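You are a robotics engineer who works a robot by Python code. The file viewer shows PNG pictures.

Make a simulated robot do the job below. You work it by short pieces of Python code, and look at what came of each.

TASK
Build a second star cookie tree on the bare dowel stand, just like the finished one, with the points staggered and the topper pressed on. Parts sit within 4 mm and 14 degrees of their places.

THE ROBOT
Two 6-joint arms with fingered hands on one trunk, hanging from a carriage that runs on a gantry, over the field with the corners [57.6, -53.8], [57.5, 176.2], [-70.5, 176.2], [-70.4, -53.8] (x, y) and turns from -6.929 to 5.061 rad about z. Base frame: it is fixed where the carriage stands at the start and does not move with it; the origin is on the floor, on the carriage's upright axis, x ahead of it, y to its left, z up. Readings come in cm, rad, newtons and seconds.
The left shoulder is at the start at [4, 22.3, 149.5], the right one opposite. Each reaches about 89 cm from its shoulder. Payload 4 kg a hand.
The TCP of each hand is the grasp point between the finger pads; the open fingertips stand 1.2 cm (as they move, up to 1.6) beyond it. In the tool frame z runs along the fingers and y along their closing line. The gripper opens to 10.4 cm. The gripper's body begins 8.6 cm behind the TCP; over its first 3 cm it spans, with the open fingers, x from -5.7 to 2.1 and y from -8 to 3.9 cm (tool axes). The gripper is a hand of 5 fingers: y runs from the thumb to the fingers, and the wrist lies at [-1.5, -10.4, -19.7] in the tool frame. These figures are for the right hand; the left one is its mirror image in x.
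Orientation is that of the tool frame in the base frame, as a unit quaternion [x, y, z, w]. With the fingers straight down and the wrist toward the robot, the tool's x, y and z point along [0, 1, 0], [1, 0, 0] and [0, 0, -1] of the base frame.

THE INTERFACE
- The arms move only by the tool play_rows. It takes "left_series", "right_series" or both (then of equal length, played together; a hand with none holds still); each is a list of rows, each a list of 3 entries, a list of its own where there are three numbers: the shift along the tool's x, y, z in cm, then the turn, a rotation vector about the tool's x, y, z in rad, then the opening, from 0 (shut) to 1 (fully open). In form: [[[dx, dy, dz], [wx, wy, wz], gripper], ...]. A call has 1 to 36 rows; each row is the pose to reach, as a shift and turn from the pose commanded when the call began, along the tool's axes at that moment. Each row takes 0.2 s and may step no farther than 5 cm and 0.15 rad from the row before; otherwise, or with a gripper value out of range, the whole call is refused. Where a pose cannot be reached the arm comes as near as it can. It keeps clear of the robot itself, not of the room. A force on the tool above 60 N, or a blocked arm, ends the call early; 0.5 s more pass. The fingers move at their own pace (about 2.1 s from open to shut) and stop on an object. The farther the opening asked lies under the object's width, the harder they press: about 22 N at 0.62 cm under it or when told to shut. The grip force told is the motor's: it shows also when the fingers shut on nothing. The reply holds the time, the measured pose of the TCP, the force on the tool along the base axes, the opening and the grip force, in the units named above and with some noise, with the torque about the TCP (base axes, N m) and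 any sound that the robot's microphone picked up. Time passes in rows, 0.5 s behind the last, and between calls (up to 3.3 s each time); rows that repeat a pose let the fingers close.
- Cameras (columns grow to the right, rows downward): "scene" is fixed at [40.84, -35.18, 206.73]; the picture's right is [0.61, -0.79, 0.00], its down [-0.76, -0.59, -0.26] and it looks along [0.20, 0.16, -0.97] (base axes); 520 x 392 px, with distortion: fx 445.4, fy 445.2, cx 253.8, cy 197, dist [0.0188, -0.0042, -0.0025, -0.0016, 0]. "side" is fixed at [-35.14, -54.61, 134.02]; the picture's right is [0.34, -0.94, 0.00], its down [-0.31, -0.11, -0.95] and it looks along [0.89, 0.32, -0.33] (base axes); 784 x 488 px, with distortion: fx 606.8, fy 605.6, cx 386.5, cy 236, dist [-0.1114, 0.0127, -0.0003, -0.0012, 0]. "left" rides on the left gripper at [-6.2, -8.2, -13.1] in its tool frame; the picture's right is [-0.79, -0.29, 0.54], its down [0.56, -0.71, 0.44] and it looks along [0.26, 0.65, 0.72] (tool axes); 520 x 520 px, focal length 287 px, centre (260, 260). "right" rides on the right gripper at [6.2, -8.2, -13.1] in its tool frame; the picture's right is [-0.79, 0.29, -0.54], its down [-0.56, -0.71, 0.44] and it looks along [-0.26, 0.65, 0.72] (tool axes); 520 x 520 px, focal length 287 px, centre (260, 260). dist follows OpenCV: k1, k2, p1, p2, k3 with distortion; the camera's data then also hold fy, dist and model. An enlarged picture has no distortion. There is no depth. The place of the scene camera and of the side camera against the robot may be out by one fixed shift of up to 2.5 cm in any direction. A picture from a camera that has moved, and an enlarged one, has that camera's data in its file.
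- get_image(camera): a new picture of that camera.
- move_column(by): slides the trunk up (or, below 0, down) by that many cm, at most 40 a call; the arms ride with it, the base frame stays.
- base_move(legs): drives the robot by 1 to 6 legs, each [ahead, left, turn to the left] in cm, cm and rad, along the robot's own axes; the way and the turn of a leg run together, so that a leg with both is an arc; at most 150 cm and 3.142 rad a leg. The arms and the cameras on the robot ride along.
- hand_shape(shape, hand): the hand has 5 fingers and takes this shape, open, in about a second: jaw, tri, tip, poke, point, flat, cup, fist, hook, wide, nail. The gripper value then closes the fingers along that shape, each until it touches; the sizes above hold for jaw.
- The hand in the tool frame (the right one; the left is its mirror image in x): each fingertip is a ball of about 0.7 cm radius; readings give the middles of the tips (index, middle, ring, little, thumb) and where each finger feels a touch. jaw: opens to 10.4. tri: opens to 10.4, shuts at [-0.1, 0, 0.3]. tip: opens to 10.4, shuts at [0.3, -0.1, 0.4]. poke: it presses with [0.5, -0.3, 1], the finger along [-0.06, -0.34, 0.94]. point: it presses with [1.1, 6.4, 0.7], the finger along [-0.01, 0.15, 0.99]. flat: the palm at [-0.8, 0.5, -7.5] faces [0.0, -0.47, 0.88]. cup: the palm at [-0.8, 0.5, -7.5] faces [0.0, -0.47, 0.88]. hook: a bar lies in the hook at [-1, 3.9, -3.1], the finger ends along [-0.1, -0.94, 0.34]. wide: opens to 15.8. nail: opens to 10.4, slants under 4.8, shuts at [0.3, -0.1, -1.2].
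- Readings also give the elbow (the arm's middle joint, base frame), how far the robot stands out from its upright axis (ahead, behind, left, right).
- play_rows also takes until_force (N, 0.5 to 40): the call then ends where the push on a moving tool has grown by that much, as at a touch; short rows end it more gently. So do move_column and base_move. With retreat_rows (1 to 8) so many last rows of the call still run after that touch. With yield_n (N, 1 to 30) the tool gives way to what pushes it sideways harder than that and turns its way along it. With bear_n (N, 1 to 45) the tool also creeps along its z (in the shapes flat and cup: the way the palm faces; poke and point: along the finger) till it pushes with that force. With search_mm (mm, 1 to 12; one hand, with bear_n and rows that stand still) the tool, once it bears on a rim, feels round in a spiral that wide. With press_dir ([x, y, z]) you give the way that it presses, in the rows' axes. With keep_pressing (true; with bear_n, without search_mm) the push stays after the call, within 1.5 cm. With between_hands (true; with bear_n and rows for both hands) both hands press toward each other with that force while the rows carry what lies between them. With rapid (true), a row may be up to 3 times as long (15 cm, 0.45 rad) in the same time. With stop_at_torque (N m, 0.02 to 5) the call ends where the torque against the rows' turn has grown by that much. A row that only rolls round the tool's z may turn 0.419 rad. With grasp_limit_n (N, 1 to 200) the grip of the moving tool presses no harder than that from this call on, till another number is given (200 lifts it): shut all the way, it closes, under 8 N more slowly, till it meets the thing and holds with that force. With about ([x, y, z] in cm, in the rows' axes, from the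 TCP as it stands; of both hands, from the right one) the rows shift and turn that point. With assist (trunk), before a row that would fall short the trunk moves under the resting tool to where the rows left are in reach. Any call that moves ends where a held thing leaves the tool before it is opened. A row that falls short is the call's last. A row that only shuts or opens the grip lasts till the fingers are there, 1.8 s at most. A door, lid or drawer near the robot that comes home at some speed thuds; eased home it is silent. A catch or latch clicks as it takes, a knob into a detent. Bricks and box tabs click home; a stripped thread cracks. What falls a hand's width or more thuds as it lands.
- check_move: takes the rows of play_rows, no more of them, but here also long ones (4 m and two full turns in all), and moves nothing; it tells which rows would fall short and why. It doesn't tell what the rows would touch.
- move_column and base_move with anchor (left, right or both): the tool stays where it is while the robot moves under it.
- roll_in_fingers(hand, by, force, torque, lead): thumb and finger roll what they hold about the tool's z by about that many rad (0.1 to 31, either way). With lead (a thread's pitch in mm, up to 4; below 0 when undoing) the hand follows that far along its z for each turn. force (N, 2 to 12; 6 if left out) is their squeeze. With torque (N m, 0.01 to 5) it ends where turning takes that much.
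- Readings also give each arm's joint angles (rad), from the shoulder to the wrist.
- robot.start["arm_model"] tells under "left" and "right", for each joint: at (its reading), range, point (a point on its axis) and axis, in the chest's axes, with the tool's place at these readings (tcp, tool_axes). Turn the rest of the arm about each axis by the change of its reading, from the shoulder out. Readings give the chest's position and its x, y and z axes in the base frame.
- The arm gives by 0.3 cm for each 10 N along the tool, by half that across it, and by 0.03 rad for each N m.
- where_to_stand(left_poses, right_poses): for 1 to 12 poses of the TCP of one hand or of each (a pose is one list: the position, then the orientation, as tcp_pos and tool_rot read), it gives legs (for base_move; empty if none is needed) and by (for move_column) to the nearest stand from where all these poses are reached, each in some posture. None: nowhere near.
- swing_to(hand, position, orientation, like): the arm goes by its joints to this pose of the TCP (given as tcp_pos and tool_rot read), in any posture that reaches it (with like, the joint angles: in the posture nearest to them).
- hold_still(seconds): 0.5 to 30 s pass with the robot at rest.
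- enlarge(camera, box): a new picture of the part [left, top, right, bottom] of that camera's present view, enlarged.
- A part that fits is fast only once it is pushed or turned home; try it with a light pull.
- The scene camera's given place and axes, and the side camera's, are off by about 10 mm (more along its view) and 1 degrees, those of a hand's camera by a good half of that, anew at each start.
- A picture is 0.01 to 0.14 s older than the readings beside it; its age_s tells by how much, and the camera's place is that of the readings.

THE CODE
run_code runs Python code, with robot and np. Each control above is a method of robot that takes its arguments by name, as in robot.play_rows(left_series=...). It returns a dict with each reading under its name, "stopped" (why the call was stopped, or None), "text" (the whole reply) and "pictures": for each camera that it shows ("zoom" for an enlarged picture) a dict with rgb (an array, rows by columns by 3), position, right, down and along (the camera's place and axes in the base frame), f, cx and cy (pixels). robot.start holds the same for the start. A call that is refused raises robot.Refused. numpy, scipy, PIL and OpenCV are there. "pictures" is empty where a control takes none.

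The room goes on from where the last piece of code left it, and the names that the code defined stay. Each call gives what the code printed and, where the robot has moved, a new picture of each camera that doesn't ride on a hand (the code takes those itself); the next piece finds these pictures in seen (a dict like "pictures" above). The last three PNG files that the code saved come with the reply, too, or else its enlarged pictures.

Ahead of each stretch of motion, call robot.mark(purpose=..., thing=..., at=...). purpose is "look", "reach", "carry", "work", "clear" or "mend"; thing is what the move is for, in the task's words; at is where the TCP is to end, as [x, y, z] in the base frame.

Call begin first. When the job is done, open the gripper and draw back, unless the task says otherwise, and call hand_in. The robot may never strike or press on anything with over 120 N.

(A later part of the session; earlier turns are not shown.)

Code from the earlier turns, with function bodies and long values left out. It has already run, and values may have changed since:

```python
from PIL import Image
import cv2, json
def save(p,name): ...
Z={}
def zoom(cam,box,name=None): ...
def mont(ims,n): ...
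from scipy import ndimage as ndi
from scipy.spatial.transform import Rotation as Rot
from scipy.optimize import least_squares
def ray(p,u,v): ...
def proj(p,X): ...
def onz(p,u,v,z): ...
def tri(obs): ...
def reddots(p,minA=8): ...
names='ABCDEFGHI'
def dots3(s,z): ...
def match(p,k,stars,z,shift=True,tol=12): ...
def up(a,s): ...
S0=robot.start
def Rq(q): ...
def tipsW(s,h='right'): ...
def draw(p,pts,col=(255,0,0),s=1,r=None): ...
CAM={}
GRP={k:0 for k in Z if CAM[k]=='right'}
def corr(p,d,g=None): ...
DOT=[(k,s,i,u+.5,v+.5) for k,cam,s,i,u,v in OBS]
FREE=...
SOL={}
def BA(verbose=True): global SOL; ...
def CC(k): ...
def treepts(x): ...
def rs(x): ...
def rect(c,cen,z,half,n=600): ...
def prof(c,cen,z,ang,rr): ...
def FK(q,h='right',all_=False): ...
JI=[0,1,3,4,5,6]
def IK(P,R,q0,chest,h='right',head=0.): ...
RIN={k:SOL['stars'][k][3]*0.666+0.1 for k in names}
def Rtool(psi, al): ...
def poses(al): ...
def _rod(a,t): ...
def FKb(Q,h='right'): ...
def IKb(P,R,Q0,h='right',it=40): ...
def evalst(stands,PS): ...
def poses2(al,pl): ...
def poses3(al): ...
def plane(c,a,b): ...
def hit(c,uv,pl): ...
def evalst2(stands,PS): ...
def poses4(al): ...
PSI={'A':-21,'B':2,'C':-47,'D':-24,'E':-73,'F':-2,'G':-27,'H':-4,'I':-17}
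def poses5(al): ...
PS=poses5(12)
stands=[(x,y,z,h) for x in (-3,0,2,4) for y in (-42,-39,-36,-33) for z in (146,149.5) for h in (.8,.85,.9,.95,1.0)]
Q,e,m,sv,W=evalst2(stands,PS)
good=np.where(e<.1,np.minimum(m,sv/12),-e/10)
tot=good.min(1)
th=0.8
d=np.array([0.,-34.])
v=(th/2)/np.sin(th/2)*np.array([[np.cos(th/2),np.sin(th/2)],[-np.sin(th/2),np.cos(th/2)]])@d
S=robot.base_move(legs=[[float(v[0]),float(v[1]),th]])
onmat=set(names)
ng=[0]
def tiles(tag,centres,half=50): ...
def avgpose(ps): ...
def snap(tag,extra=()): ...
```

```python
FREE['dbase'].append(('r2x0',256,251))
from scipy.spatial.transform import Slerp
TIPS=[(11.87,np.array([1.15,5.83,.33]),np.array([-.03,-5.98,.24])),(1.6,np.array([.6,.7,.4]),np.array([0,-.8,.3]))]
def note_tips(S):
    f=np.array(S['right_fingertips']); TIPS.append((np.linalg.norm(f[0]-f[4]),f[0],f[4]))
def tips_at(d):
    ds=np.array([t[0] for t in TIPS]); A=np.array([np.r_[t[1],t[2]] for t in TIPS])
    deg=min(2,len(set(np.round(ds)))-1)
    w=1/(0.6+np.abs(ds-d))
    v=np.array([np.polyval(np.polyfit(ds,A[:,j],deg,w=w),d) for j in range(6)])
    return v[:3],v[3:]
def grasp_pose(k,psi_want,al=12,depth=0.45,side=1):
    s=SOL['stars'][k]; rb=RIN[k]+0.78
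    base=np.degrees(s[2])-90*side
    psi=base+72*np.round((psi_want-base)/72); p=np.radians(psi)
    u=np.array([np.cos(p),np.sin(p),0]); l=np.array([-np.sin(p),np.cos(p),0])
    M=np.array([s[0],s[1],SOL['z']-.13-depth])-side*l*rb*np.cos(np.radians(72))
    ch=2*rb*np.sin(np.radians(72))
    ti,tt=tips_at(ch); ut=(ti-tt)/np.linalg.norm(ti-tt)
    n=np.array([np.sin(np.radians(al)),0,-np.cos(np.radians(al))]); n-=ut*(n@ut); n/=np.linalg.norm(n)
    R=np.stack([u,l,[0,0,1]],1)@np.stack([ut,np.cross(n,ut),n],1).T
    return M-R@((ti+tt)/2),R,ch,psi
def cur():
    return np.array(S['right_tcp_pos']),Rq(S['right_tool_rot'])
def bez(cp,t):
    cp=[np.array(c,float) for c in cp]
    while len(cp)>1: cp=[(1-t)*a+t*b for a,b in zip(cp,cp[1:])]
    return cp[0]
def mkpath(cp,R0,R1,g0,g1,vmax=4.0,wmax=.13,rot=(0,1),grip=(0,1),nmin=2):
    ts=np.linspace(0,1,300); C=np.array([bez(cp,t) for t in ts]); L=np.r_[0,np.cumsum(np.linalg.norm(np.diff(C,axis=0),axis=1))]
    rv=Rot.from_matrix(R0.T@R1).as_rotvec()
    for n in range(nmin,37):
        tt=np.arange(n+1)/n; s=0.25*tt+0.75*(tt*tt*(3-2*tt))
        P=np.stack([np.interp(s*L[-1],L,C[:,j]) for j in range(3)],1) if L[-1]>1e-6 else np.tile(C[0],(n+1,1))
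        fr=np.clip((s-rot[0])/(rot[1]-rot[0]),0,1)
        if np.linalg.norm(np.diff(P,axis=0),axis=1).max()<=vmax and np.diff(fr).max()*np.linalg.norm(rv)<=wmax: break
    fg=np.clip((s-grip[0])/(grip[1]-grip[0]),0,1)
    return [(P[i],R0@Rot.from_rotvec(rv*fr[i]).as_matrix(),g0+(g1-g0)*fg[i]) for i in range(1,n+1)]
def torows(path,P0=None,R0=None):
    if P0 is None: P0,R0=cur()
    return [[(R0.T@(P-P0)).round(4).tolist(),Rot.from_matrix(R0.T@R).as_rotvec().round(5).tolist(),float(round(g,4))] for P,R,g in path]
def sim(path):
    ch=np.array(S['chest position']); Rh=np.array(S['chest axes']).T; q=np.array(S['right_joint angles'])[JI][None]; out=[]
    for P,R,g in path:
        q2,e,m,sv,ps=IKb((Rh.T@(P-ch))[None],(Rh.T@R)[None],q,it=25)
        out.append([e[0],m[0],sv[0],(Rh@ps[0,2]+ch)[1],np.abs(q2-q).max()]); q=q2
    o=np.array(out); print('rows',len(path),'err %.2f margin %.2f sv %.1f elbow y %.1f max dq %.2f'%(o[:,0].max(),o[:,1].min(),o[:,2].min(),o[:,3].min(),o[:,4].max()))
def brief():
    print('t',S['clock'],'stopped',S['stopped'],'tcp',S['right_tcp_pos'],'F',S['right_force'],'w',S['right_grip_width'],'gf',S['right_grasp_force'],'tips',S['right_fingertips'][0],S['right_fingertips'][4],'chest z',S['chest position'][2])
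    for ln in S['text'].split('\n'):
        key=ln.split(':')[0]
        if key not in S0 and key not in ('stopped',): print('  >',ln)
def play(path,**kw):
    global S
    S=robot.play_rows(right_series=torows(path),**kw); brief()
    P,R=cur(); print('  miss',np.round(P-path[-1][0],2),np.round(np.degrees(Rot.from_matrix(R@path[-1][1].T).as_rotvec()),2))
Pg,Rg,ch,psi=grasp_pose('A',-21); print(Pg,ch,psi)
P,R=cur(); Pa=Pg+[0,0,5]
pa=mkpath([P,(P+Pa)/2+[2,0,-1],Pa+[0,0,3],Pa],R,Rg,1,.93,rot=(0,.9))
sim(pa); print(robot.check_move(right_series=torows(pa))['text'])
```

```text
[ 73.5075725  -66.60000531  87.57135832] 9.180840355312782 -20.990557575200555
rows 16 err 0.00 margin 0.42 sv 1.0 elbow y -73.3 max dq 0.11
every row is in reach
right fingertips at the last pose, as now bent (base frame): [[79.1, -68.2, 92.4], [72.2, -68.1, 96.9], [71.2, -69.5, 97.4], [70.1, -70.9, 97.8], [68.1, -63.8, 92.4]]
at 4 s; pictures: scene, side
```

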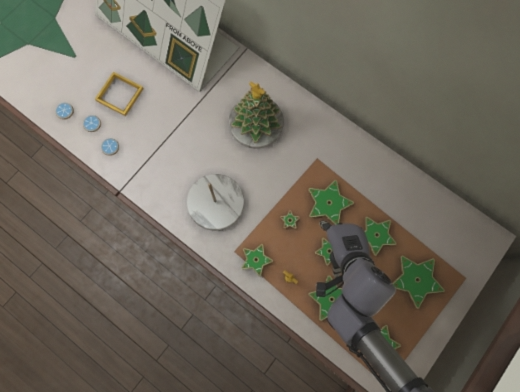

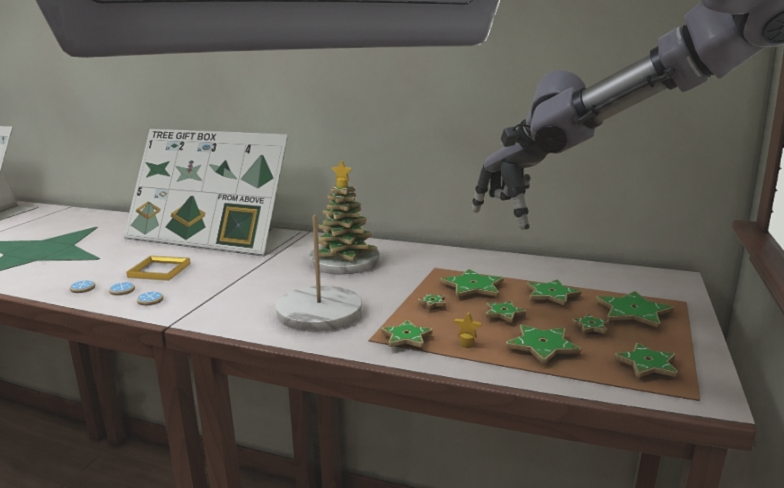

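```python
for rot in ((0,.5),(0,.65),(0,.8)):
    pa=mkpath([P,(P+Pa)/2+[2,0,-1],Pa+[0,0,3],Pa],R,Rg,1,.93,rot=rot,wmax=.145); sim(pa)
for rot in ((0,.65),(0,.8),(0,.9)):
    pa=mkpath([P,P+[8,-1,-4],Pa+[2,8,3],Pa],R,Rg,1,.93,rot=rot,wmax=.145); sim(pa)
```

```text
rows 25 err 0.00 margin 0.43 sv 1.0 elbow y -73.1 max dq 0.10
rows 19 err 0.00 margin 0.43 sv 1.0 elbow y -73.2 max dq 0.11
rows 16 err 0.00 margin 0.42 sv 1.0 elbow y -73.3 max dq 0.11
rows 19 err 0.00 margin 0.51 sv 2.1 elbow y -72.3 max dq 0.12
rows 16 err 0.00 margin 0.52 sv 2.3 elbow y -72.3 max dq 0.12
rows 14 err 0.00 margin 0.53 sv 2.5 elbow y -72.3 max dq 0.12
at 4 s; pictures: none, as the robot has not moved
```

```python
robot.mark(purpose='reach',thing='largest star cookie',at=np.round(Pg,1).tolist())
play(pa); note_tips(S)
snap('r3'); BA()
Pg,Rg,ch,psi=grasp_pose('A',-21); print(Pg,ch,psi,tips_at(ch))
Image.fromarray(draw(CC('r3'),tipsW(S)[[0,4]],r=.75,s=2)).save('m1.png')
```

```text
t 6.8 stopped None tcp [73.32, -66.56, 92.43] F [0.9, -0.6, -0.1] w 9.46 gf 0.0 tips [0.97, 5.16, 0.44] [0.0, -5.67, 0.21] chest z 149.56
  > right joints allow a turn about the tool's z of: [1.222, -0.349]
  miss [-0.19  0.04 -0.14] [0.13 0.1  0.03]
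r3 tiles 8 dots 3 pose sd [0. 0. 0.] mean err cm 0.176
{'scA': 0.1, 'sdA': 0.1, 'scB': 0.2, 'sdB': 0.2, 'r0B': 0.2, 'scC': 0.1, 'sdC': 0.1, 'r0C': 0.1, 'scD': 0.1, 'sdD': 0.7, 'r0D': 0.1, 'scE': 0.1, 'sdE': 0.1, 'scF': 0.2, 'sdF': 0.1, 'r0F': 0.1, 'scG': 0.1, 'sdG': 0.1, 'r0G': 0.1, 'scH': 0.2, 'sdH': 0.1, 'scI': 0.1, 'sdI': 0.2, 'r0I': 0.3, 'r2_0': 0.1, 'r2_1': 0.2, 'r2_2': 0.2, 'r2_3': 0.1, 'r2_4': 0.1, 'r2_7': 0.1, 'r2_8': 0.2, 'r3_0': 0.2, 'r3_7': 0.2, 'known': 0.5, 'Ff1': 0.6, 'Ff2': 1.2, 'Ff3': 0.4, 'Ff4': 0.3, 'Fc1': 0.3, 'Fc2': 0.5, 'Fc3': 0.3, 'Fdtip': 0.1, 'Fdbase': 0.4, 'prior': 0.6}
scene [-0.11 -0.32 -1.12] [-0.53  0.07 -0.33] +- [0.26 0.31 0.11]
side [ 0.26 -1.25 -0.41] [0.52 0.11 0.51] +- [0.14 0.1  0.1 ]
right [ 0.05  0.14 -0.39] [-0.38  0.27  0.14] +- [0.06 0.06 0.08]
left [ 0.26  0.5  -0.3 ] [-0.35  0.44  0.27] +- [0.16 0.16 0.19]
z 88.0 +- 0.08 xy sd [0.09 0.06]
A [ 74.12 -64.65] -3.0 5.911
B [ 76.72 -33.79] 20.0 5.447
C [ 55.9 -49.7] -29.0 4.985
D [ 77.41 -49.32] -6.0 4.523
E [ 54.54 -66.12] 17.0 4.06
F [ 51.76 -27.59] 15.8 3.595
G [ 65.81 -41.72] -9.0 3.13
H [ 65.01 -57.18] 14.0 2.666
I [ 66.01 -28.23] -34.9 2.213
dtip [ 57.44  -8.77 104.97]
dbase [57.43 -8.78 88.18]
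[ 73.80207207 -66.6497086   87.71587792] 9.180840355312782 -21.014322921660053 (array([0.72578297, 4.10346956, 0.57651123]), array([ 0.0377523 , -5.04688003,  0.1765539 ]))
at 7 s; pictures: scene, side, m1.png
```

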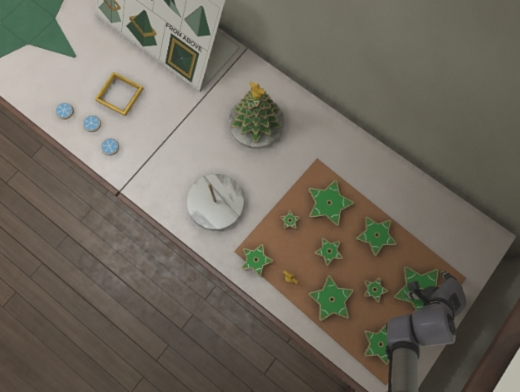

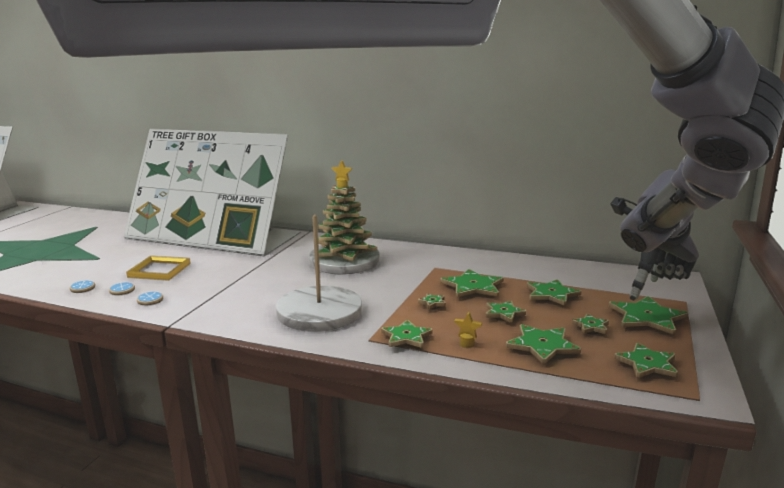

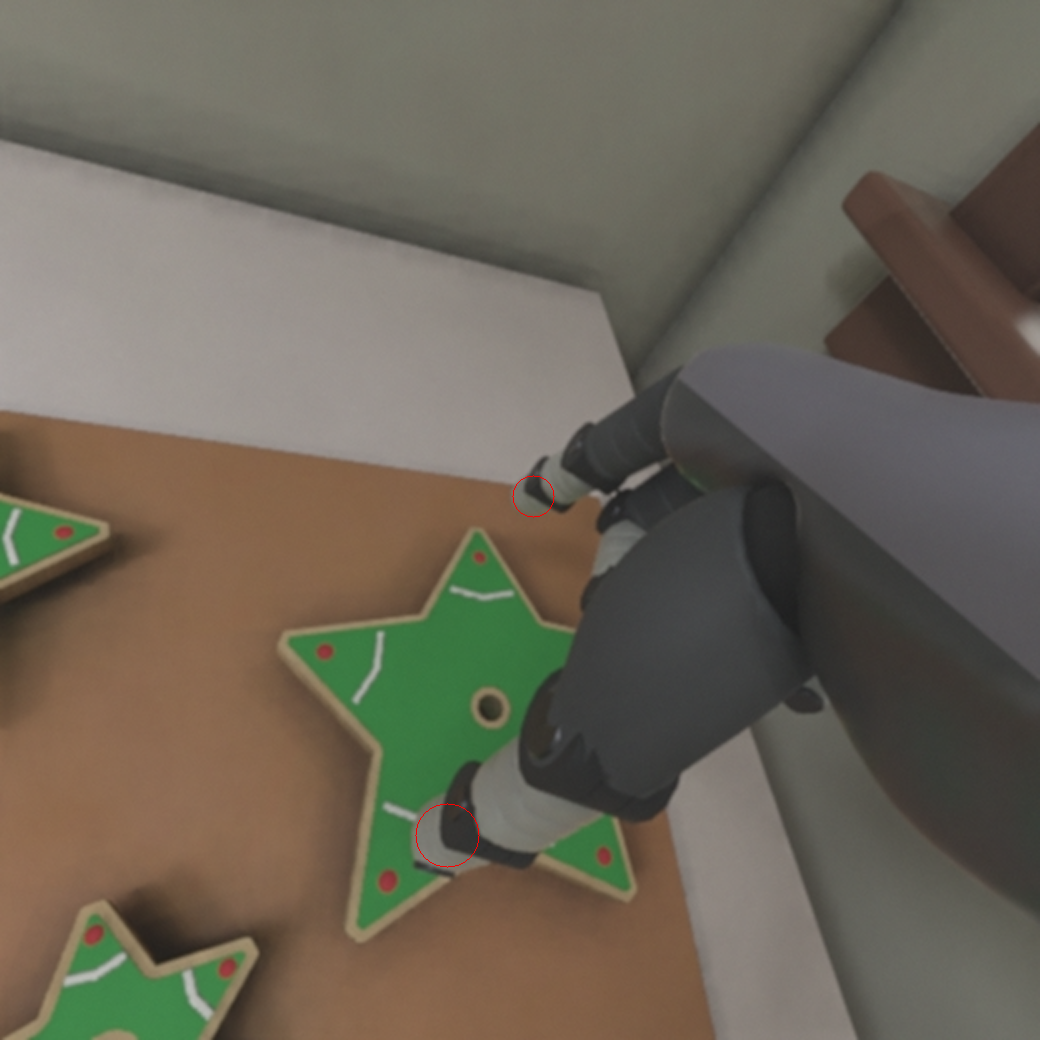

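```python
def reddots(p,minA=8):
    a=ndi.gaussian_filter(p['rgb'].astype(float),(0.7,0.7,0))
    R,G,B=a[...,0],a[...,1],a[...,2]
    gm=(G>R*1.25)&(G>B*1.15)
    m=(R>G*1.55)&(G<B*1.28+2)&(R>40)
    lab,n=ndi.label(m); out=[]
    for i,sl in enumerate(ndi.find_objects(lab)):
        if (lab[sl]==i+1).sum()<minA or (lab[sl]==i+1).sum()>9000: continue
        if sl[0].start==0 or sl[1].start==0 or sl[0].stop==a.shape[0] or sl[1].stop==a.shape[1]: continue
        s2=(slice(max(0,sl[0].start-9),sl[0].stop+9),slice(max(0,sl[1].start-9),sl[1].stop+9))
        mm=ndi.binary_fill_holes(lab[s2]==i+1)
        ring=ndi.binary_dilation(mm,iterations=6)&~ndi.binary_dilation(mm,iterations=3)
        if gm[s2][ring].mean()<0.25: continue
        ys,xs=np.nonzero(mm)
        ev=np.linalg.eigvalsh(np.cov(xs,ys)+np.eye(2)/12)
        if abs(mm.sum()/(4*np.pi*np.sqrt(ev.prod()))-1)>0.06: continue
        out.append((xs.mean()+s2[1].start,ys.mean()+s2[0].start,mm.sum()))
    return np.array(out).reshape(-1,3)
print([len(reddots(Z[f'r3_{j}'])) for j in range(8)])
DOT[:]=[d for d in DOT if not d[0].startswith('r3')]
for k in [k for k in GRP if k.startswith('r3')]: del GRP[k]
snap('r3'); BA()
def tips_at(d):
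    ds=np.array([t[0] for t in TIPS]); A=np.array([np.r_[t[1],t[2]] for t in TIPS])
    w=1/(0.5+np.abs(ds-d))
    v=np.array([np.polyval(np.polyfit(ds,A[:,j],1,w=w),d) for j in range(6)])
    return v[:3],v[3:]
Pg,Rg,ch,psi=grasp_pose('A',-21); print(Pg,ch,psi,tips_at(ch))
f=np.array(S['right_fingertips'])[[0,4]]; T=Pg+f@Rg.T; print(T)
a=rect(CC('scA'),SOL['stars']['A'][:2],SOL['z']-.13,9)
for X in T: cv2.circle(a,(int(300-(X[1]-SOL['stars']['A'][1])*300/9),int(300-(X[0]-SOL['stars']['A'][0])*300/9)),int(.78*300/9),(255,255,0),1)
Image.fromarray(a).save('m1.png')
```

```text
[2, 1, 1, 1, 1, 1, 1, 1]
r3 tiles 8 dots 3 pose sd [0. 0. 0.] mean err cm 0.053
{'scA': 0.1, 'sdA': 0.1, 'scB': 0.2, 'sdB': 0.2, 'r0B': 0.2, 'scC': 0.1, 'sdC': 0.1, 'r0C': 0.1, 'scD': 0.1, 'sdD': 0.7, 'r0D': 0.1, 'scE': 0.1, 'sdE': 0.1, 'scF': 0.2, 'sdF': 0.1, 'r0F': 0.1, 'scG': 0.1, 'sdG': 0.1, 'r0G': 0.1, 'scH': 0.2, 'sdH': 0.2, 'scI': 0.1, 'sdI': 0.2, 'r0I': 0.3, 'r2_0': 0.1, 'r2_1': 0.2, 'r2_2': 0.2, 'r2_3': 0.1, 'r2_4': 0.2, 'r2_7': 0.1, 'r2_8': 0.2, 'r3_0': 0.2, 'r3_7': 0.2, 'known': 0.5, 'Ff1': 0.6, 'Ff2': 1.2, 'Ff3': 0.4, 'Ff4': 0.3, 'Fc1': 0.3, 'Fc2': 0.5, 'Fc3': 0.3, 'Fdtip': 0.1, 'Fdbase': 0.4, 'prior': 0.6}
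scene [-0.11 -0.32 -1.12] [-0.53  0.07 -0.33] +- [0.26 0.31 0.11]
side [ 0.26 -1.25 -0.41] [0.52 0.11 0.51] +- [0.14 0.1  0.1 ]
right [ 0.05  0.14 -0.39] [-0.38  0.27  0.14] +- [0.06 0.06 0.08]
left [ 0.26  0.5  -0.3 ] [-0.35  0.44  0.27] +- [0.16 0.16 0.19]
z 88.0 +- 0.08 xy sd [0.09 0.06]
A [ 74.12 -64.65] -3.0 5.911
B [ 76.72 -33.79] 20.0 5.447
C [ 55.9 -49.7] -29.0 4.985
D [ 77.41 -49.32] -6.0 4.523
E [ 54.54 -66.12] 17.0 4.06
F [ 51.76 -27.59] 15.8 3.595
G [ 65.81 -41.72] -9.0 3.13
H [ 65.01 -57.18] 14.0 2.665
I [ 66.01 -28.23] -34.9 2.213
dtip [ 57.44  -8.77 104.97]
dbase [57.43 -8.78 88.18]
[ 73.50748673 -66.58495641  87.63460119] 9.180840355312782 -21.014117378782018 (array([0.92808347, 4.3801762 , 0.41176798]), array([-0.00549218, -4.74130634,  0.23370372]))
[[ 78.57784062 -67.99703471  87.39450464]
 [ 68.4731309  -63.97517703  87.44143537]]
at 7 s; pictures: m1.png
```

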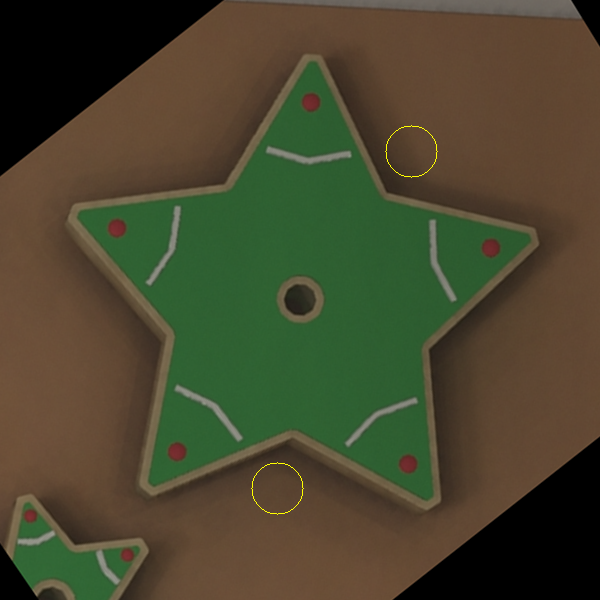

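```python
allD=np.concatenate([dots3(SOL['stars'][k],SOL['z']) for k in 'ADH'])
ims=[]
for j in range(8):
    c=CC(f'r3_{j}'); ims.append(draw(c,allD,col=(255,255,0)))
    print(j,np.round([c['f'],c['cx'],c['cy']],1),np.round(reddots(c),1).tolist(),[np.round(q,1).tolist() for q in proj(c,allD) if 0<q[0]<520 and 0<q[1]<520])
Image.fromarray(mont(ims,4)).save('m1.png')
```

```text
0 [1202.4 1090.3 -570.3] [[196.5, 299.1, 1358.0], [476.7, 369.0, 1209.0]] [[196.8, 299.5], [477.3, 369.6]]
1 [1202.4  876.5 -570.3] [[262.8, 369.0, 1207.0]] [[413.4, 54.7], [263.5, 369.6]]
2 [1202.4  473.9  276.8] [[389.0, 354.7, 474.0]] [[260.5, 263.6]]
3 [1202.4  830.3  104.8] [[421.1, 380.5, 898.0]] [[263.5, 267.7]]
4 [1202.4  725.5 -360.6] [[448.2, 396.2, 1468.0]] [[262.4, 264.4]]
5 [1202.4  243.2 -327.1] [[419.4, 377.1, 929.0]] [[259.3, 264.5]]
6 [1202.4  180.3   62.9] [[95.4, 140.8, 476.0]] [[261.8, 263.9]]
7 [1202.4 1090.3  239. ] [[133.8, 264.4, 835.0]] [[134.4, 264.7]]
at 7 s; pictures: none, as the robot has not moved
```

```python
def fix(p,cam): return corr(p,SOL[cam])
def view(cam,X,rad):
    # corrected, enlarged picture(s) of the ball of radius rad about X
    if cam=='right':
        full=robot.get_image(camera='right')['pictures']['right']; c=fix(full,cam)
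        a=np.linspace(0,2*np.pi,20); Q=proj(c,X+rad*np.stack([np.cos(a),np.sin(a),0*a],1))
        lo=np.clip(Q.min(0),0,500); hi=np.clip(Q.max(0),20,520); m=(lo+hi)/2; h=min(260,max(44,(hi-lo).max()/2))
        m=np.clip(m,h,520-h)
        return fix(zoom('right',[int(m[0]-h),int(m[1]-h),int(m[0]+h),int(m[1]+h)]),cam)
    p=S0['pictures'][cam]; c=fix(p,cam); v=np.asarray(X)-c['position']; z=v@c['along']
    x,y=v@c['right']/z,v@c['down']/z; r2=x*x+y*y; k=1+p['dist'][0]*r2+p['dist'][1]*r2*r2
    u,w=p['cx']+p['f']*x*k,p['cy']+p['f']*y*k; H,W_=p['rgb'].shape[:2]
    hw=max(W_/12,rad*p['f']/z*(W_/H if cam=='scene' else 1)); hh=hw*H/W_
    u=np.clip(u,hw,W_-hw); w=np.clip(w,hh,H-hh)
    return fix(zoom(cam,[int(u-hw),int(w-hh),int(u+hw),int(w+hh)]),cam)
def locate(k,prior,z,camsl=('right','scene','side'),rng=5,free=False,show=None,tol=.3):
    r=SOL['stars'][k][3]; X=np.array([prior[0],prior[1],z])
    cs=[view(c,X,r+min(rng,2.5)) for c in camsl]; ds=[reddots(c) for c in cs]
    P=[(i,d[0]+.5,d[1]+.5,*onz(c,d[0]+.5,d[1]+.5,z)[:2]) for i,(c,dd) in enumerate(zip(cs,ds)) for d in dd]
    P=np.array(P); XY=P[:,3:]; best=None
    for a in range(len(P)):
        for b in range(len(P)):
            v=XY[b]-XY[a]; L=np.linalg.norm(v)
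            for an in (36,72):
                if abs(L-2*r*np.sin(np.radians(an)))>tol: continue
                c=(XY[a]+XY[b])/2+np.array([-v[1],v[0]])/L*r*np.cos(np.radians(an))
                if np.linalg.norm(c-X[:2])>rng: continue
                th=np.arctan2(*(XY[a]-c)[::-1]); D=np.linalg.norm(XY[:,None]-dots3([c[0],c[1],th,r],z)[None,:,:2],axis=2)
                sc_=np.clip(1-D.min(1)/(tol*1.5),0,1).sum()
                if best is None or sc_>best[0]: best=(sc_,c,th,D)
    _,c,th,D=best; ok=D.min(1)<tol*1.5; idx=D.argmin(1)[ok]; O=P[ok]
    def pts(x):
        Lc=dots3([0,0,x[2],r],0)
        if free: return Lc@Rot.from_rotvec([x[4],x[5],0]).as_matrix().T+[x[0],x[1],x[3]]
        return Lc+[x[0],x[1],z]
    def rs(x):
        Wp=pts(x); out=[]
        for o,i in zip(O,idx):
            cc=cs[int(o[0])]; out+=list((proj(cc,Wp[i])-o[1:3])*((Wp[i]-cc['position'])@cc['along'])/cc['f']*(1 if camsl[int(o[0])]=='right' else .5))
        if free: out+=[.002*(x[3]-z),.01*x[4],.01*x[5]]
        return np.array(out)
    o=least_squares(rs,[c[0],c[1],th]+([z,0,0] if free else []),loss='soft_l1',f_scale=.03); x=o.x
    x[2]=(x[2]+np.pi/5)%(2*np.pi/5)-np.pi/5
    print(k,'at',np.round(x[:2],2),'yaw',round(np.degrees(x[2]),1),('z %.2f tilt %s'%(x[3],np.round(np.degrees(x[4:]),1)) if free else ''),'dots',[int((O[:,0]==i).sum()) for i in range(len(cs))],'rms',round(np.sqrt((o.fun**2).mean()),3))
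    if show: Image.fromarray(mont([cv2.copyMakeBorder(draw(cc,pts(x),col=(255,255,0)),0,520-cc['rgb'].shape[0],0,784-cc['rgb'].shape[1],0) for cc in cs],2)).save(show)
    return x
NOW={k:SOL['stars'][k].copy() for k in names}
for k in names:
    x=locate(k,NOW[k],SOL['z'],camsl=('right','scene','side') if k=='A' else ('scene','side'),show='m1.png' if k=='A' else None)
    print('   moved by',np.round(x[:2]-NOW[k][:2],2)); NOW[k][:3]=x[:3]
locate('A',NOW['A'],SOL['z'],free=True);
```

```text
A at [ 72.22 -67.03] yaw -2.9  dots [4, 3, 5] rms 0.031
   moved by [-1.9  -2.38]
B at [ 76.73 -33.79] yaw 20.0  dots [5, 5] rms 0.003
   moved by [ 0. -0.]
C at [ 55.9  -49.69] yaw -29.0  dots [5, 5] rms 0.002
   moved by [0.   0.01]
D at [ 77.4  -49.32] yaw -6.0  dots [5, 5] rms 0.002
   moved by [-0.01 -0.01]
E at [ 54.55 -66.12] yaw 17.0  dots [4, 5] rms 0.004
   moved by [ 0.01 -0.  ]
F at [ 51.74 -27.59] yaw 15.8  dots [5, 5] rms 0.002
   moved by [-0.01 -0.  ]
G at [ 65.83 -41.72] yaw -9.0  dots [5, 5] rms 0.003
   moved by [ 0.01 -0.  ]
H at [ 65.02 -57.17] yaw 14.0  dots [5, 5] rms 0.003
   moved by [0. 0.]
I at [ 66.01 -28.23] yaw -35.0  dots [3, 3] rms 0.004
   moved by [-0.  0.]
A at [ 72.22 -67.03] yaw -2.9 z 87.99 tilt [0.  0.1] dots [4, 3, 5] rms 0.029
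at 7 s; pictures: m1.png
```

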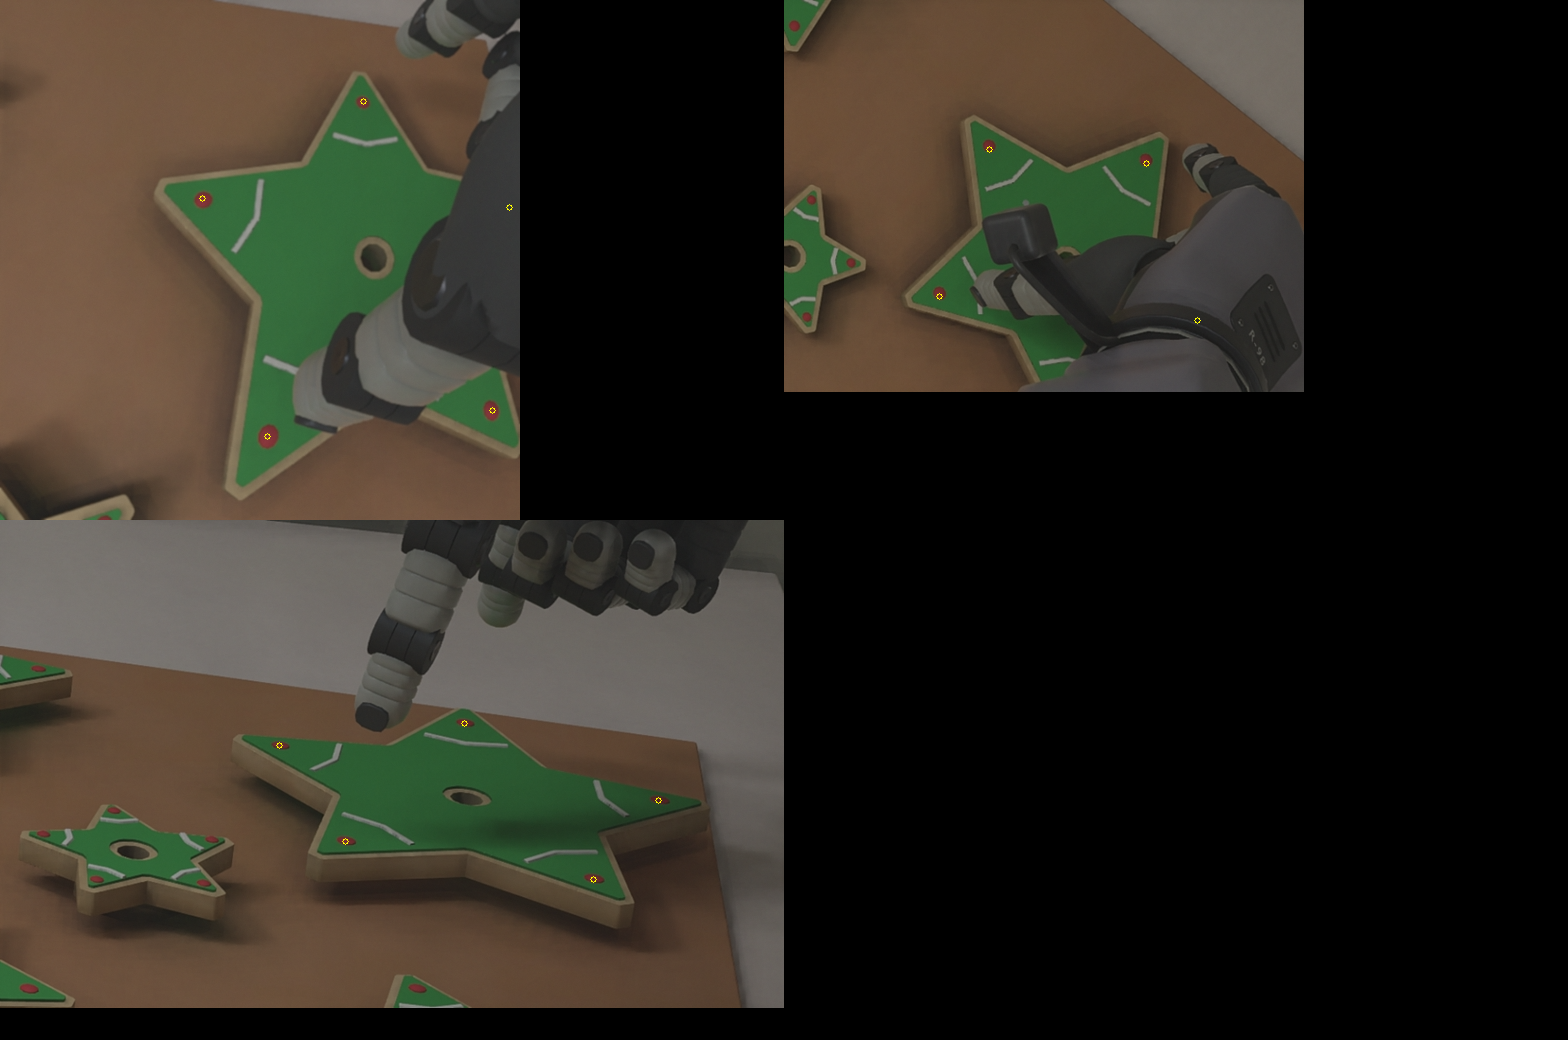

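```python
def grasp_pose(k,psi_want,al=12,depth=0.45,side=1):
    s=NOW[k]; rb=RIN[k]+0.78
    base=np.degrees(s[2])-90*side
    psi=base+72*np.round((psi_want-base)/72); p=np.radians(psi)
    u=np.array([np.cos(p),np.sin(p),0]); l=np.array([-np.sin(p),np.cos(p),0])
    M=np.array([s[0],s[1],SOL['z']-.13-depth])-side*l*rb*np.cos(np.radians(72))
    ch=2*rb*np.sin(np.radians(72))
    ti,tt=tips_at(ch); ut=(ti-tt)/np.linalg.norm(ti-tt)
    n=np.array([np.sin(np.radians(al)),0,-np.cos(np.radians(al))]); n-=ut*(n@ut); n/=np.linalg.norm(n)
    R=np.stack([u,l,[0,0,1]],1)@np.stack([ut,np.cross(n,ut),n],1).T
    return M-R@((ti+tt)/2),R,ch,psi
onmat.discard('A')
Pg,Rg,ch,psi=grasp_pose('A',-21); P,R=cur()
pa=mkpath([P,np.r_[Pg[:2],P[2]-.5],Pg+[0,0,3],Pg],R,Rg,.93,.93,vmax=1.5); sim(pa)
robot.mark(purpose='reach',thing='largest star cookie',at=np.round(Pg,1).tolist())
play(pa,until_force=6); note_tips(S)
x=locate('A',NOW['A'],SOL['z'],show='m1.png'); print(tipsW(S)[[0,4]])
```

```text
rows 6 err 0.00 margin 0.76 sv 3.7 elbow y -69.1 max dq 0.08
t 9.8 stopped None tcp [71.72, -69.06, 87.83] F [0.1, -0.1, 0.2] w 9.46 gf 0.0 tips [1.02, 5.31, 0.57] [0.0, -5.67, 0.21] chest z 149.59
  > right joints allow a turn about the tool's z of: [1.047, -0.175]
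  miss [ 0.11 -0.09  0.2 ] [-0.1   0.27 -0.12]
A at [ 72.14 -67.05] yaw -2.9  dots [3, 3, 4] rms 0.026
[[ 76.95722658 -70.47033719  87.45078137]
 [ 66.68348083 -66.45306061  87.65581127]]
at 10 s; pictures: scene, side, m1.png
```

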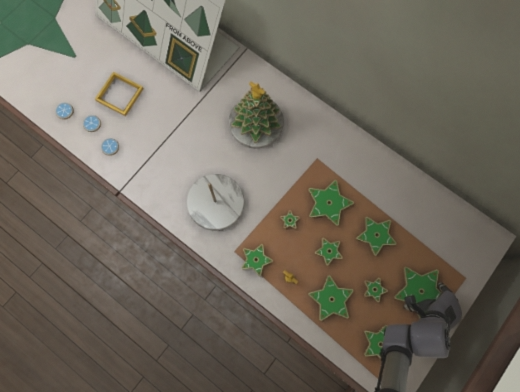

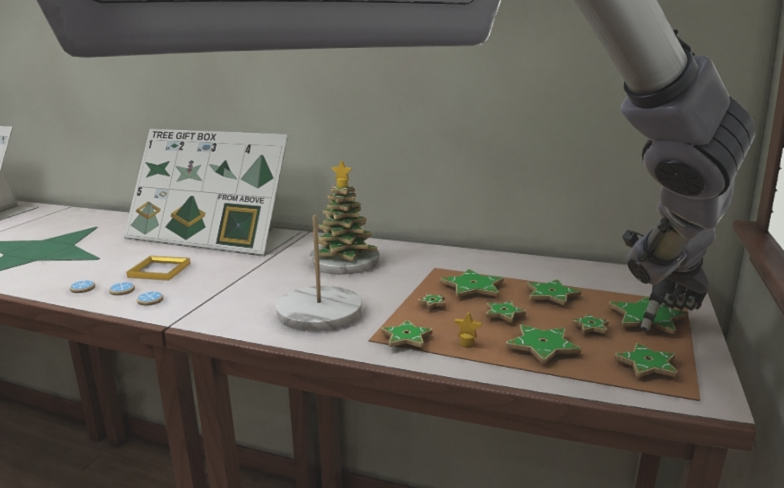

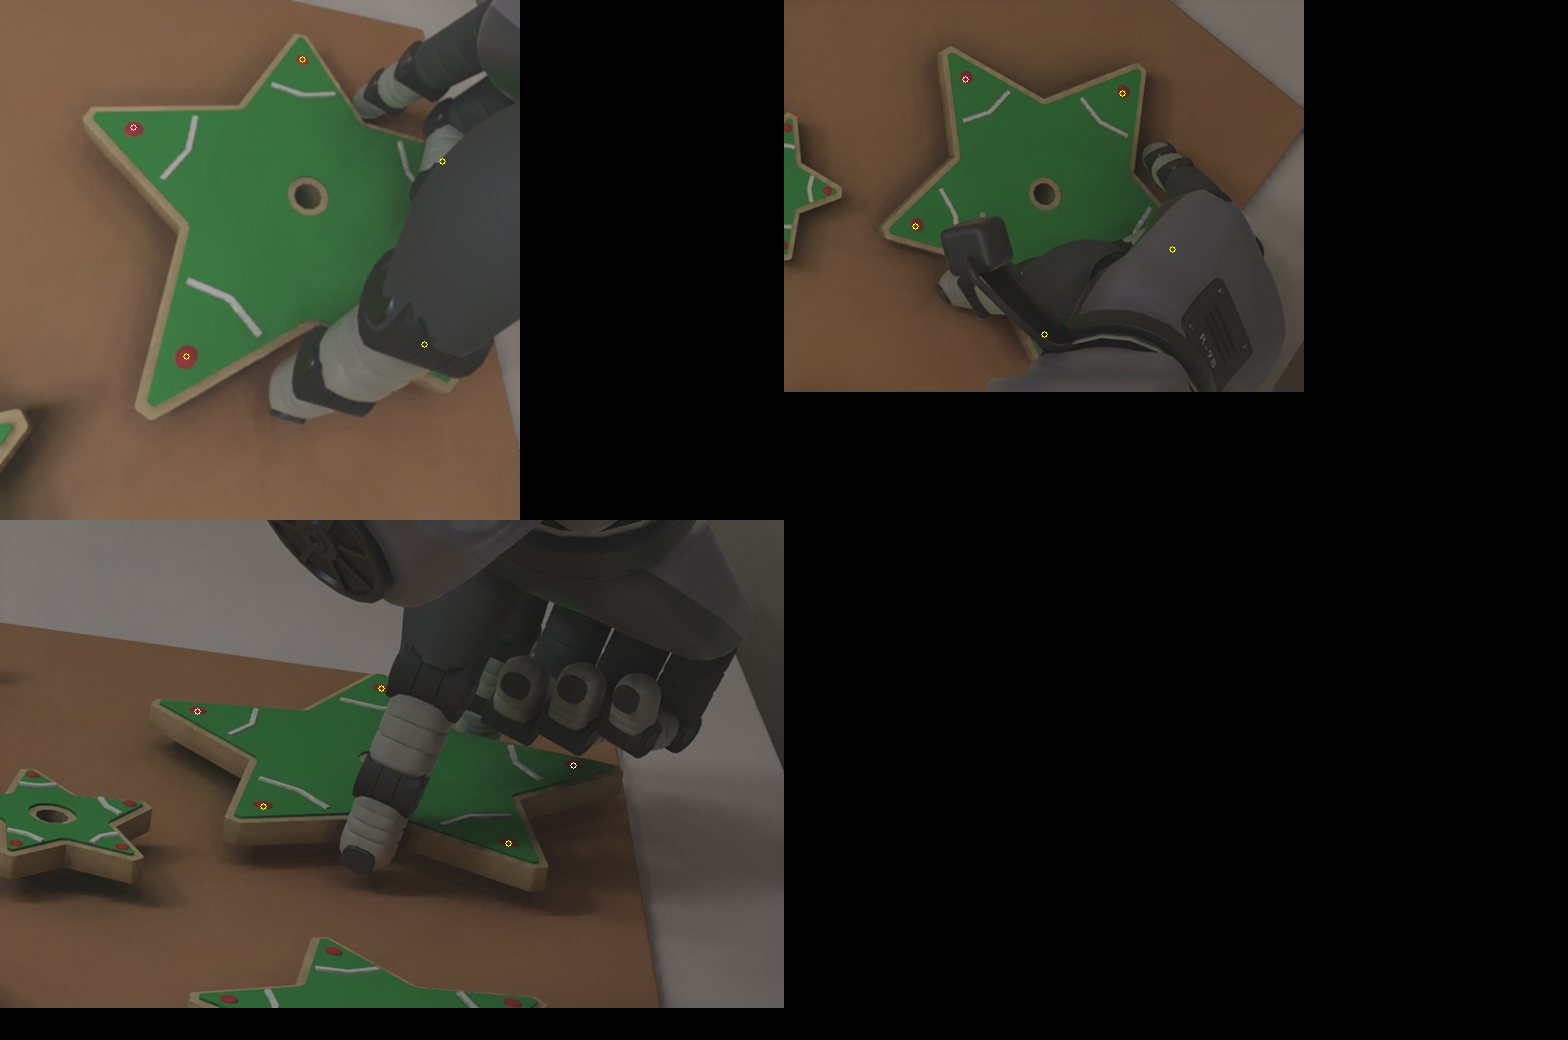

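```python
P,R=cur(); P1=P+[-.15,.05,-.15]
play([(P1,R,.88),(P1,R,0),(P1,R,0)],grasp_limit_n=8)
print(S['text'])
x=locate('A',NOW['A'],SOL['z'],free=True,show='m1.png'); print(tipsW(S)[[0,4]])
```

```text
t 11.3 stopped None tcp [71.49, -68.93, 87.52] F [-0.4, 0.6, -0.3] w 8.67 gf 7.7 tips [1.05, 4.82, 0.66] [-0.08, -4.29, 0.46] chest z 149.59
  > left_mean force: [0.07, 0.07, 0.05]
  > right_mean force: [-0.13, 0.28, 0.15]
  > right_touch: [[0.97, 4.31, -0.26], -, -, -, [0.04, -3.67, 0.46]]
  > right joints allow a turn about the tool's z of: [1.047, -0.175]
  miss [-0.08  0.08 -0.16] [0. 0. 0.]
clock: 11.3
left_tcp_pos: [10.66, 37.95, 113.03]
left_tool_rot: [0.375, 0.927, -0.001, 0.0]
left_force: [-0.2, 0.4, -0.9]
left_mean force: [0.07, 0.07, 0.05]
left_ft_torque: [0.01, 0.01, -0.03]
left_grip_width: 10.38
left_grasp_force: 0.2
left_shape: jaw
left_fingertips: [[-1.16, 5.77, 0.26], [0.99, 5.85, 0.42], [3.07, 5.92, 0.0], [5.46, 5.53, -1.83], [-0.04, -5.88, 0.27]]
left_joint angles: [0.422, 0.429, 0.0, 1.583, 0.428, -1.36, 0.005]
left_elbow: [-12.54, 5.27, 122.44]
right_tcp_pos: [71.49, -68.93, 87.52]
right_tool_rot: [0.848, 0.52, 0.086, -0.056]
right_force: [-0.4, 0.6, -0.3]
right_mean force: [-0.13, 0.28, 0.15]
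right_ft_torque: [0.01, 0.04, 0.01]
right_grip_width: 8.67
right_grasp_force: 7.7
right_shape: tip
right_fingertips: [[1.05, 4.82, 0.66], [-0.98, -0.42, -4.97], [-2.55, -0.7, -5.9], [-4.16, -0.95, -6.37], [-0.08, -4.29, 0.46]]
right_touch: [[0.97, 4.31, -0.26], -, -, -, [0.04, -3.67, 0.46]]
right_joint angles: [-0.236, 0.761, 0.0, 0.822, 0.325, -0.304, 1.342]
right_elbow: [33.71, -65.23, 124.48]
right joints allow a turn about the tool's z of: [1.047, -0.175]
trunk travel left (down, up): [-74.8, 5.2]
robot x, y, heading: [0.05, -33.8, 0.803]
stands out: [66.9, 9.4, 48.7, 81.0]
chest position: [-0.09, -34.12, 149.59]
chest axes: [[0.6957, 0.7183, 0.0], [-0.7183, 0.6957, 0.0], [0.0, 0.0, 1.0]]
A at [ 72.39 -67.05] yaw -2.7 z 88.03 tilt [-0.3  0.3] dots [3, 3, 5] rms 0.028
[[ 76.31159982 -70.07562828  87.06151227]
 [ 67.67012728 -66.97180661  87.07711058]]
at 11 s; pictures: scene, side, m1.png
```

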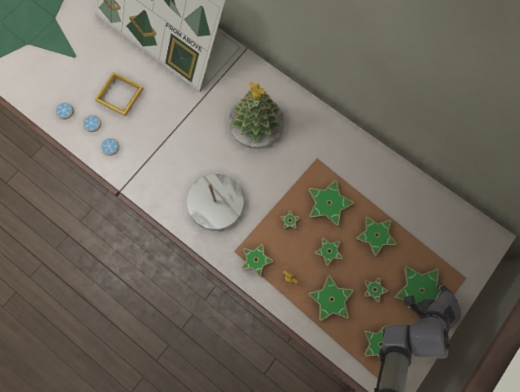

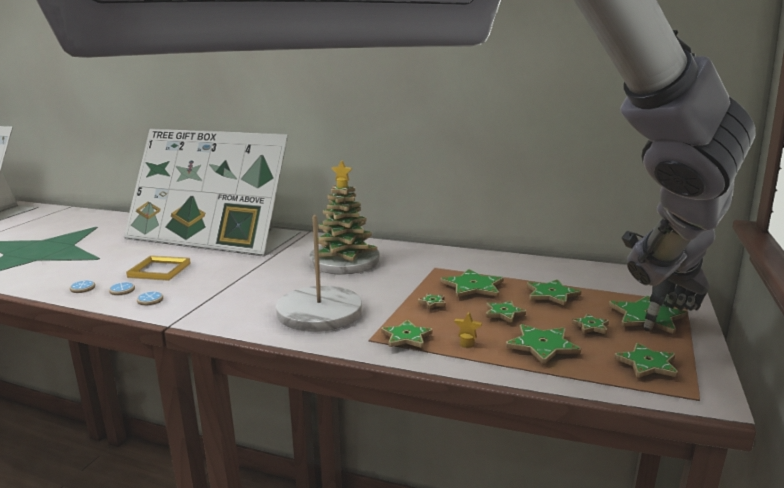

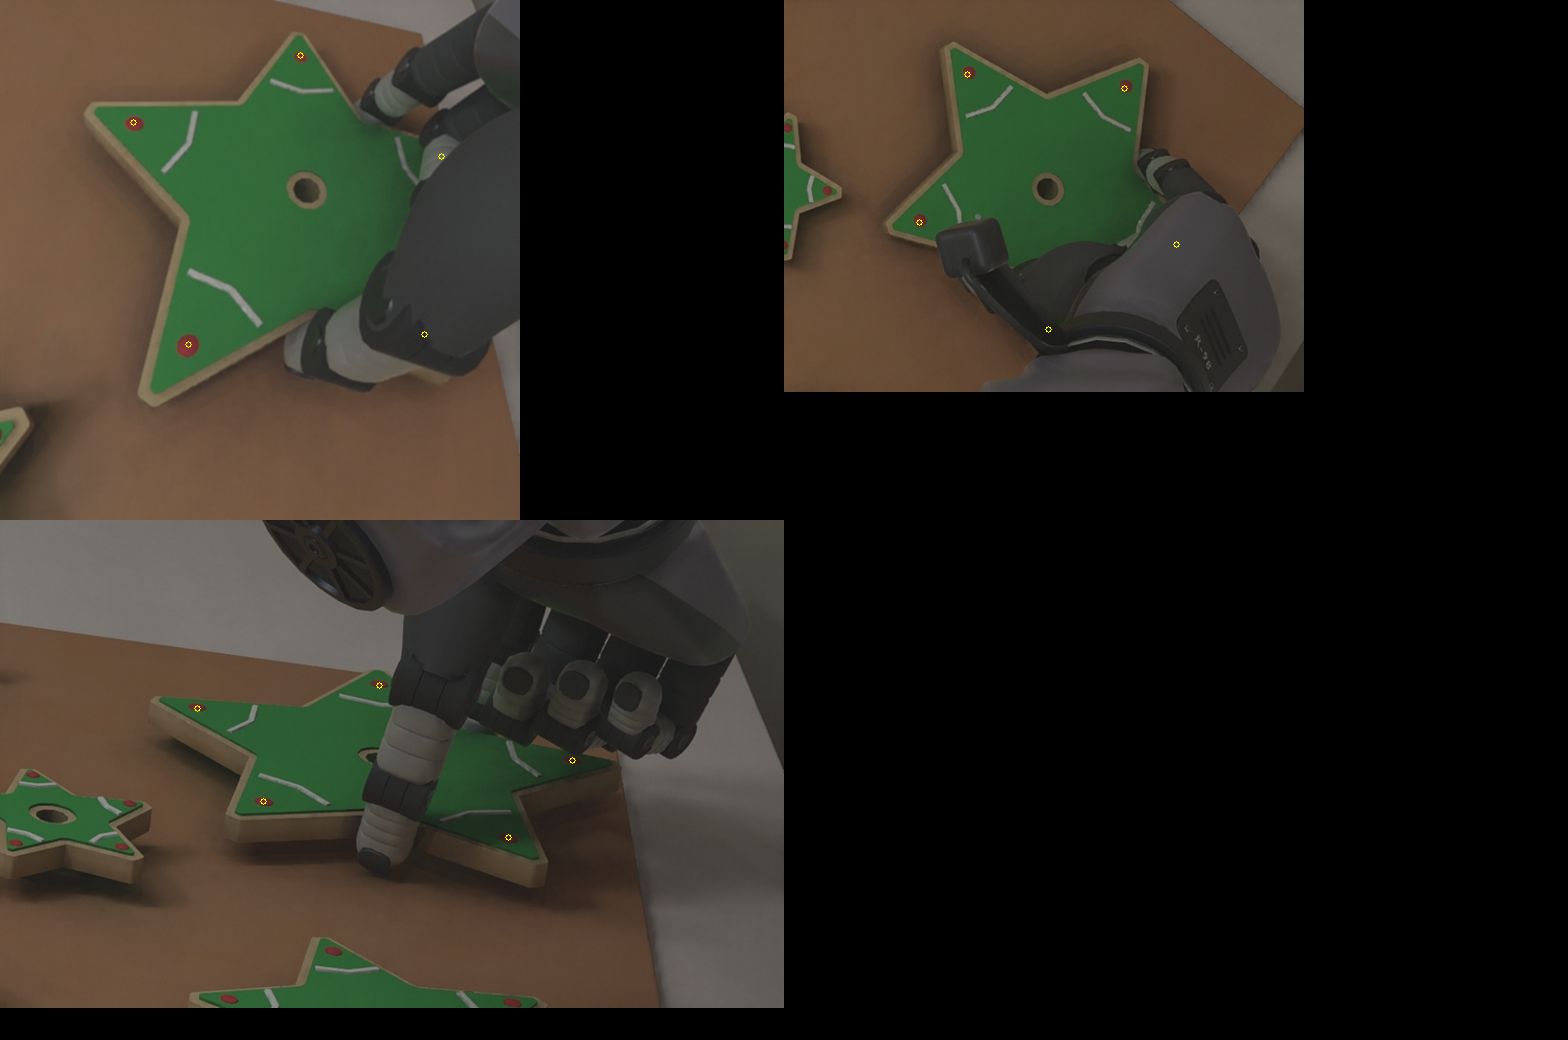

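```python
note_tips(S)
def held_from(x):
    # star frame (origin at the centre of the dots' plane, x to a point) in the tool frame
    P,R=cur(); Rs=Rot.from_rotvec([x[4],x[5],0]).as_matrix()@Rot.from_rotvec([0,0,x[2]]).as_matrix()
    return R.T@(np.array([x[0],x[1],x[3]])-P),R.T@Rs
def held_now(H):
    P,R=cur(); return P+R@H[0],R@H[1]
H=held_from(x); print(H[0])
P,R=cur()
robot.mark(purpose='carry',thing='largest star cookie',at=[57,-10.6,89.4])
pa=mkpath([P,P+[0,0,2.5],P+[-.3,1.5,5]],R,R,0,0,vmax=2); play(pa)
X,Rs=held_now(H); print(X)
x=locate('A',X,X[2],free=True,show='m1.png',tol=.5); H2=held_from(x); print(H2[0],np.degrees(Rot.from_matrix(H2[1]@H[1].T).as_rotvec()))
```

```text
[ 2.14452362 -0.05217975 -0.06995893]
t 12.6 stopped None tcp [71.18, -67.29, 92.61] F [0.2, -0.5, -0.2] w 8.4 gf 7.6 tips [0.98, 4.91, 0.5] [0.0, -4.21, 0.46] chest z 149.59
  > right_touch: [[0.91, 4.23, -0.16], -, -, -, [0.02, -3.61, 0.42]]
  > right joints allow a turn about the tool's z of: [1.396, -0.349]
  miss [-0.01  0.14  0.09] [-0.22 -0.25 -0.29]
[ 72.08772074 -65.41134024  93.11326842]
A at [ 72.18 -65.52] yaw -3.1 z 92.83 tilt [-5.5  1.2] dots [3, 3, 2] rms 0.03
[2.03116165 0.08080975 0.20084567] [-1.21303423 -4.93842909 -0.14563016]
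at 13 s; pictures: scene, side, m1.png
```

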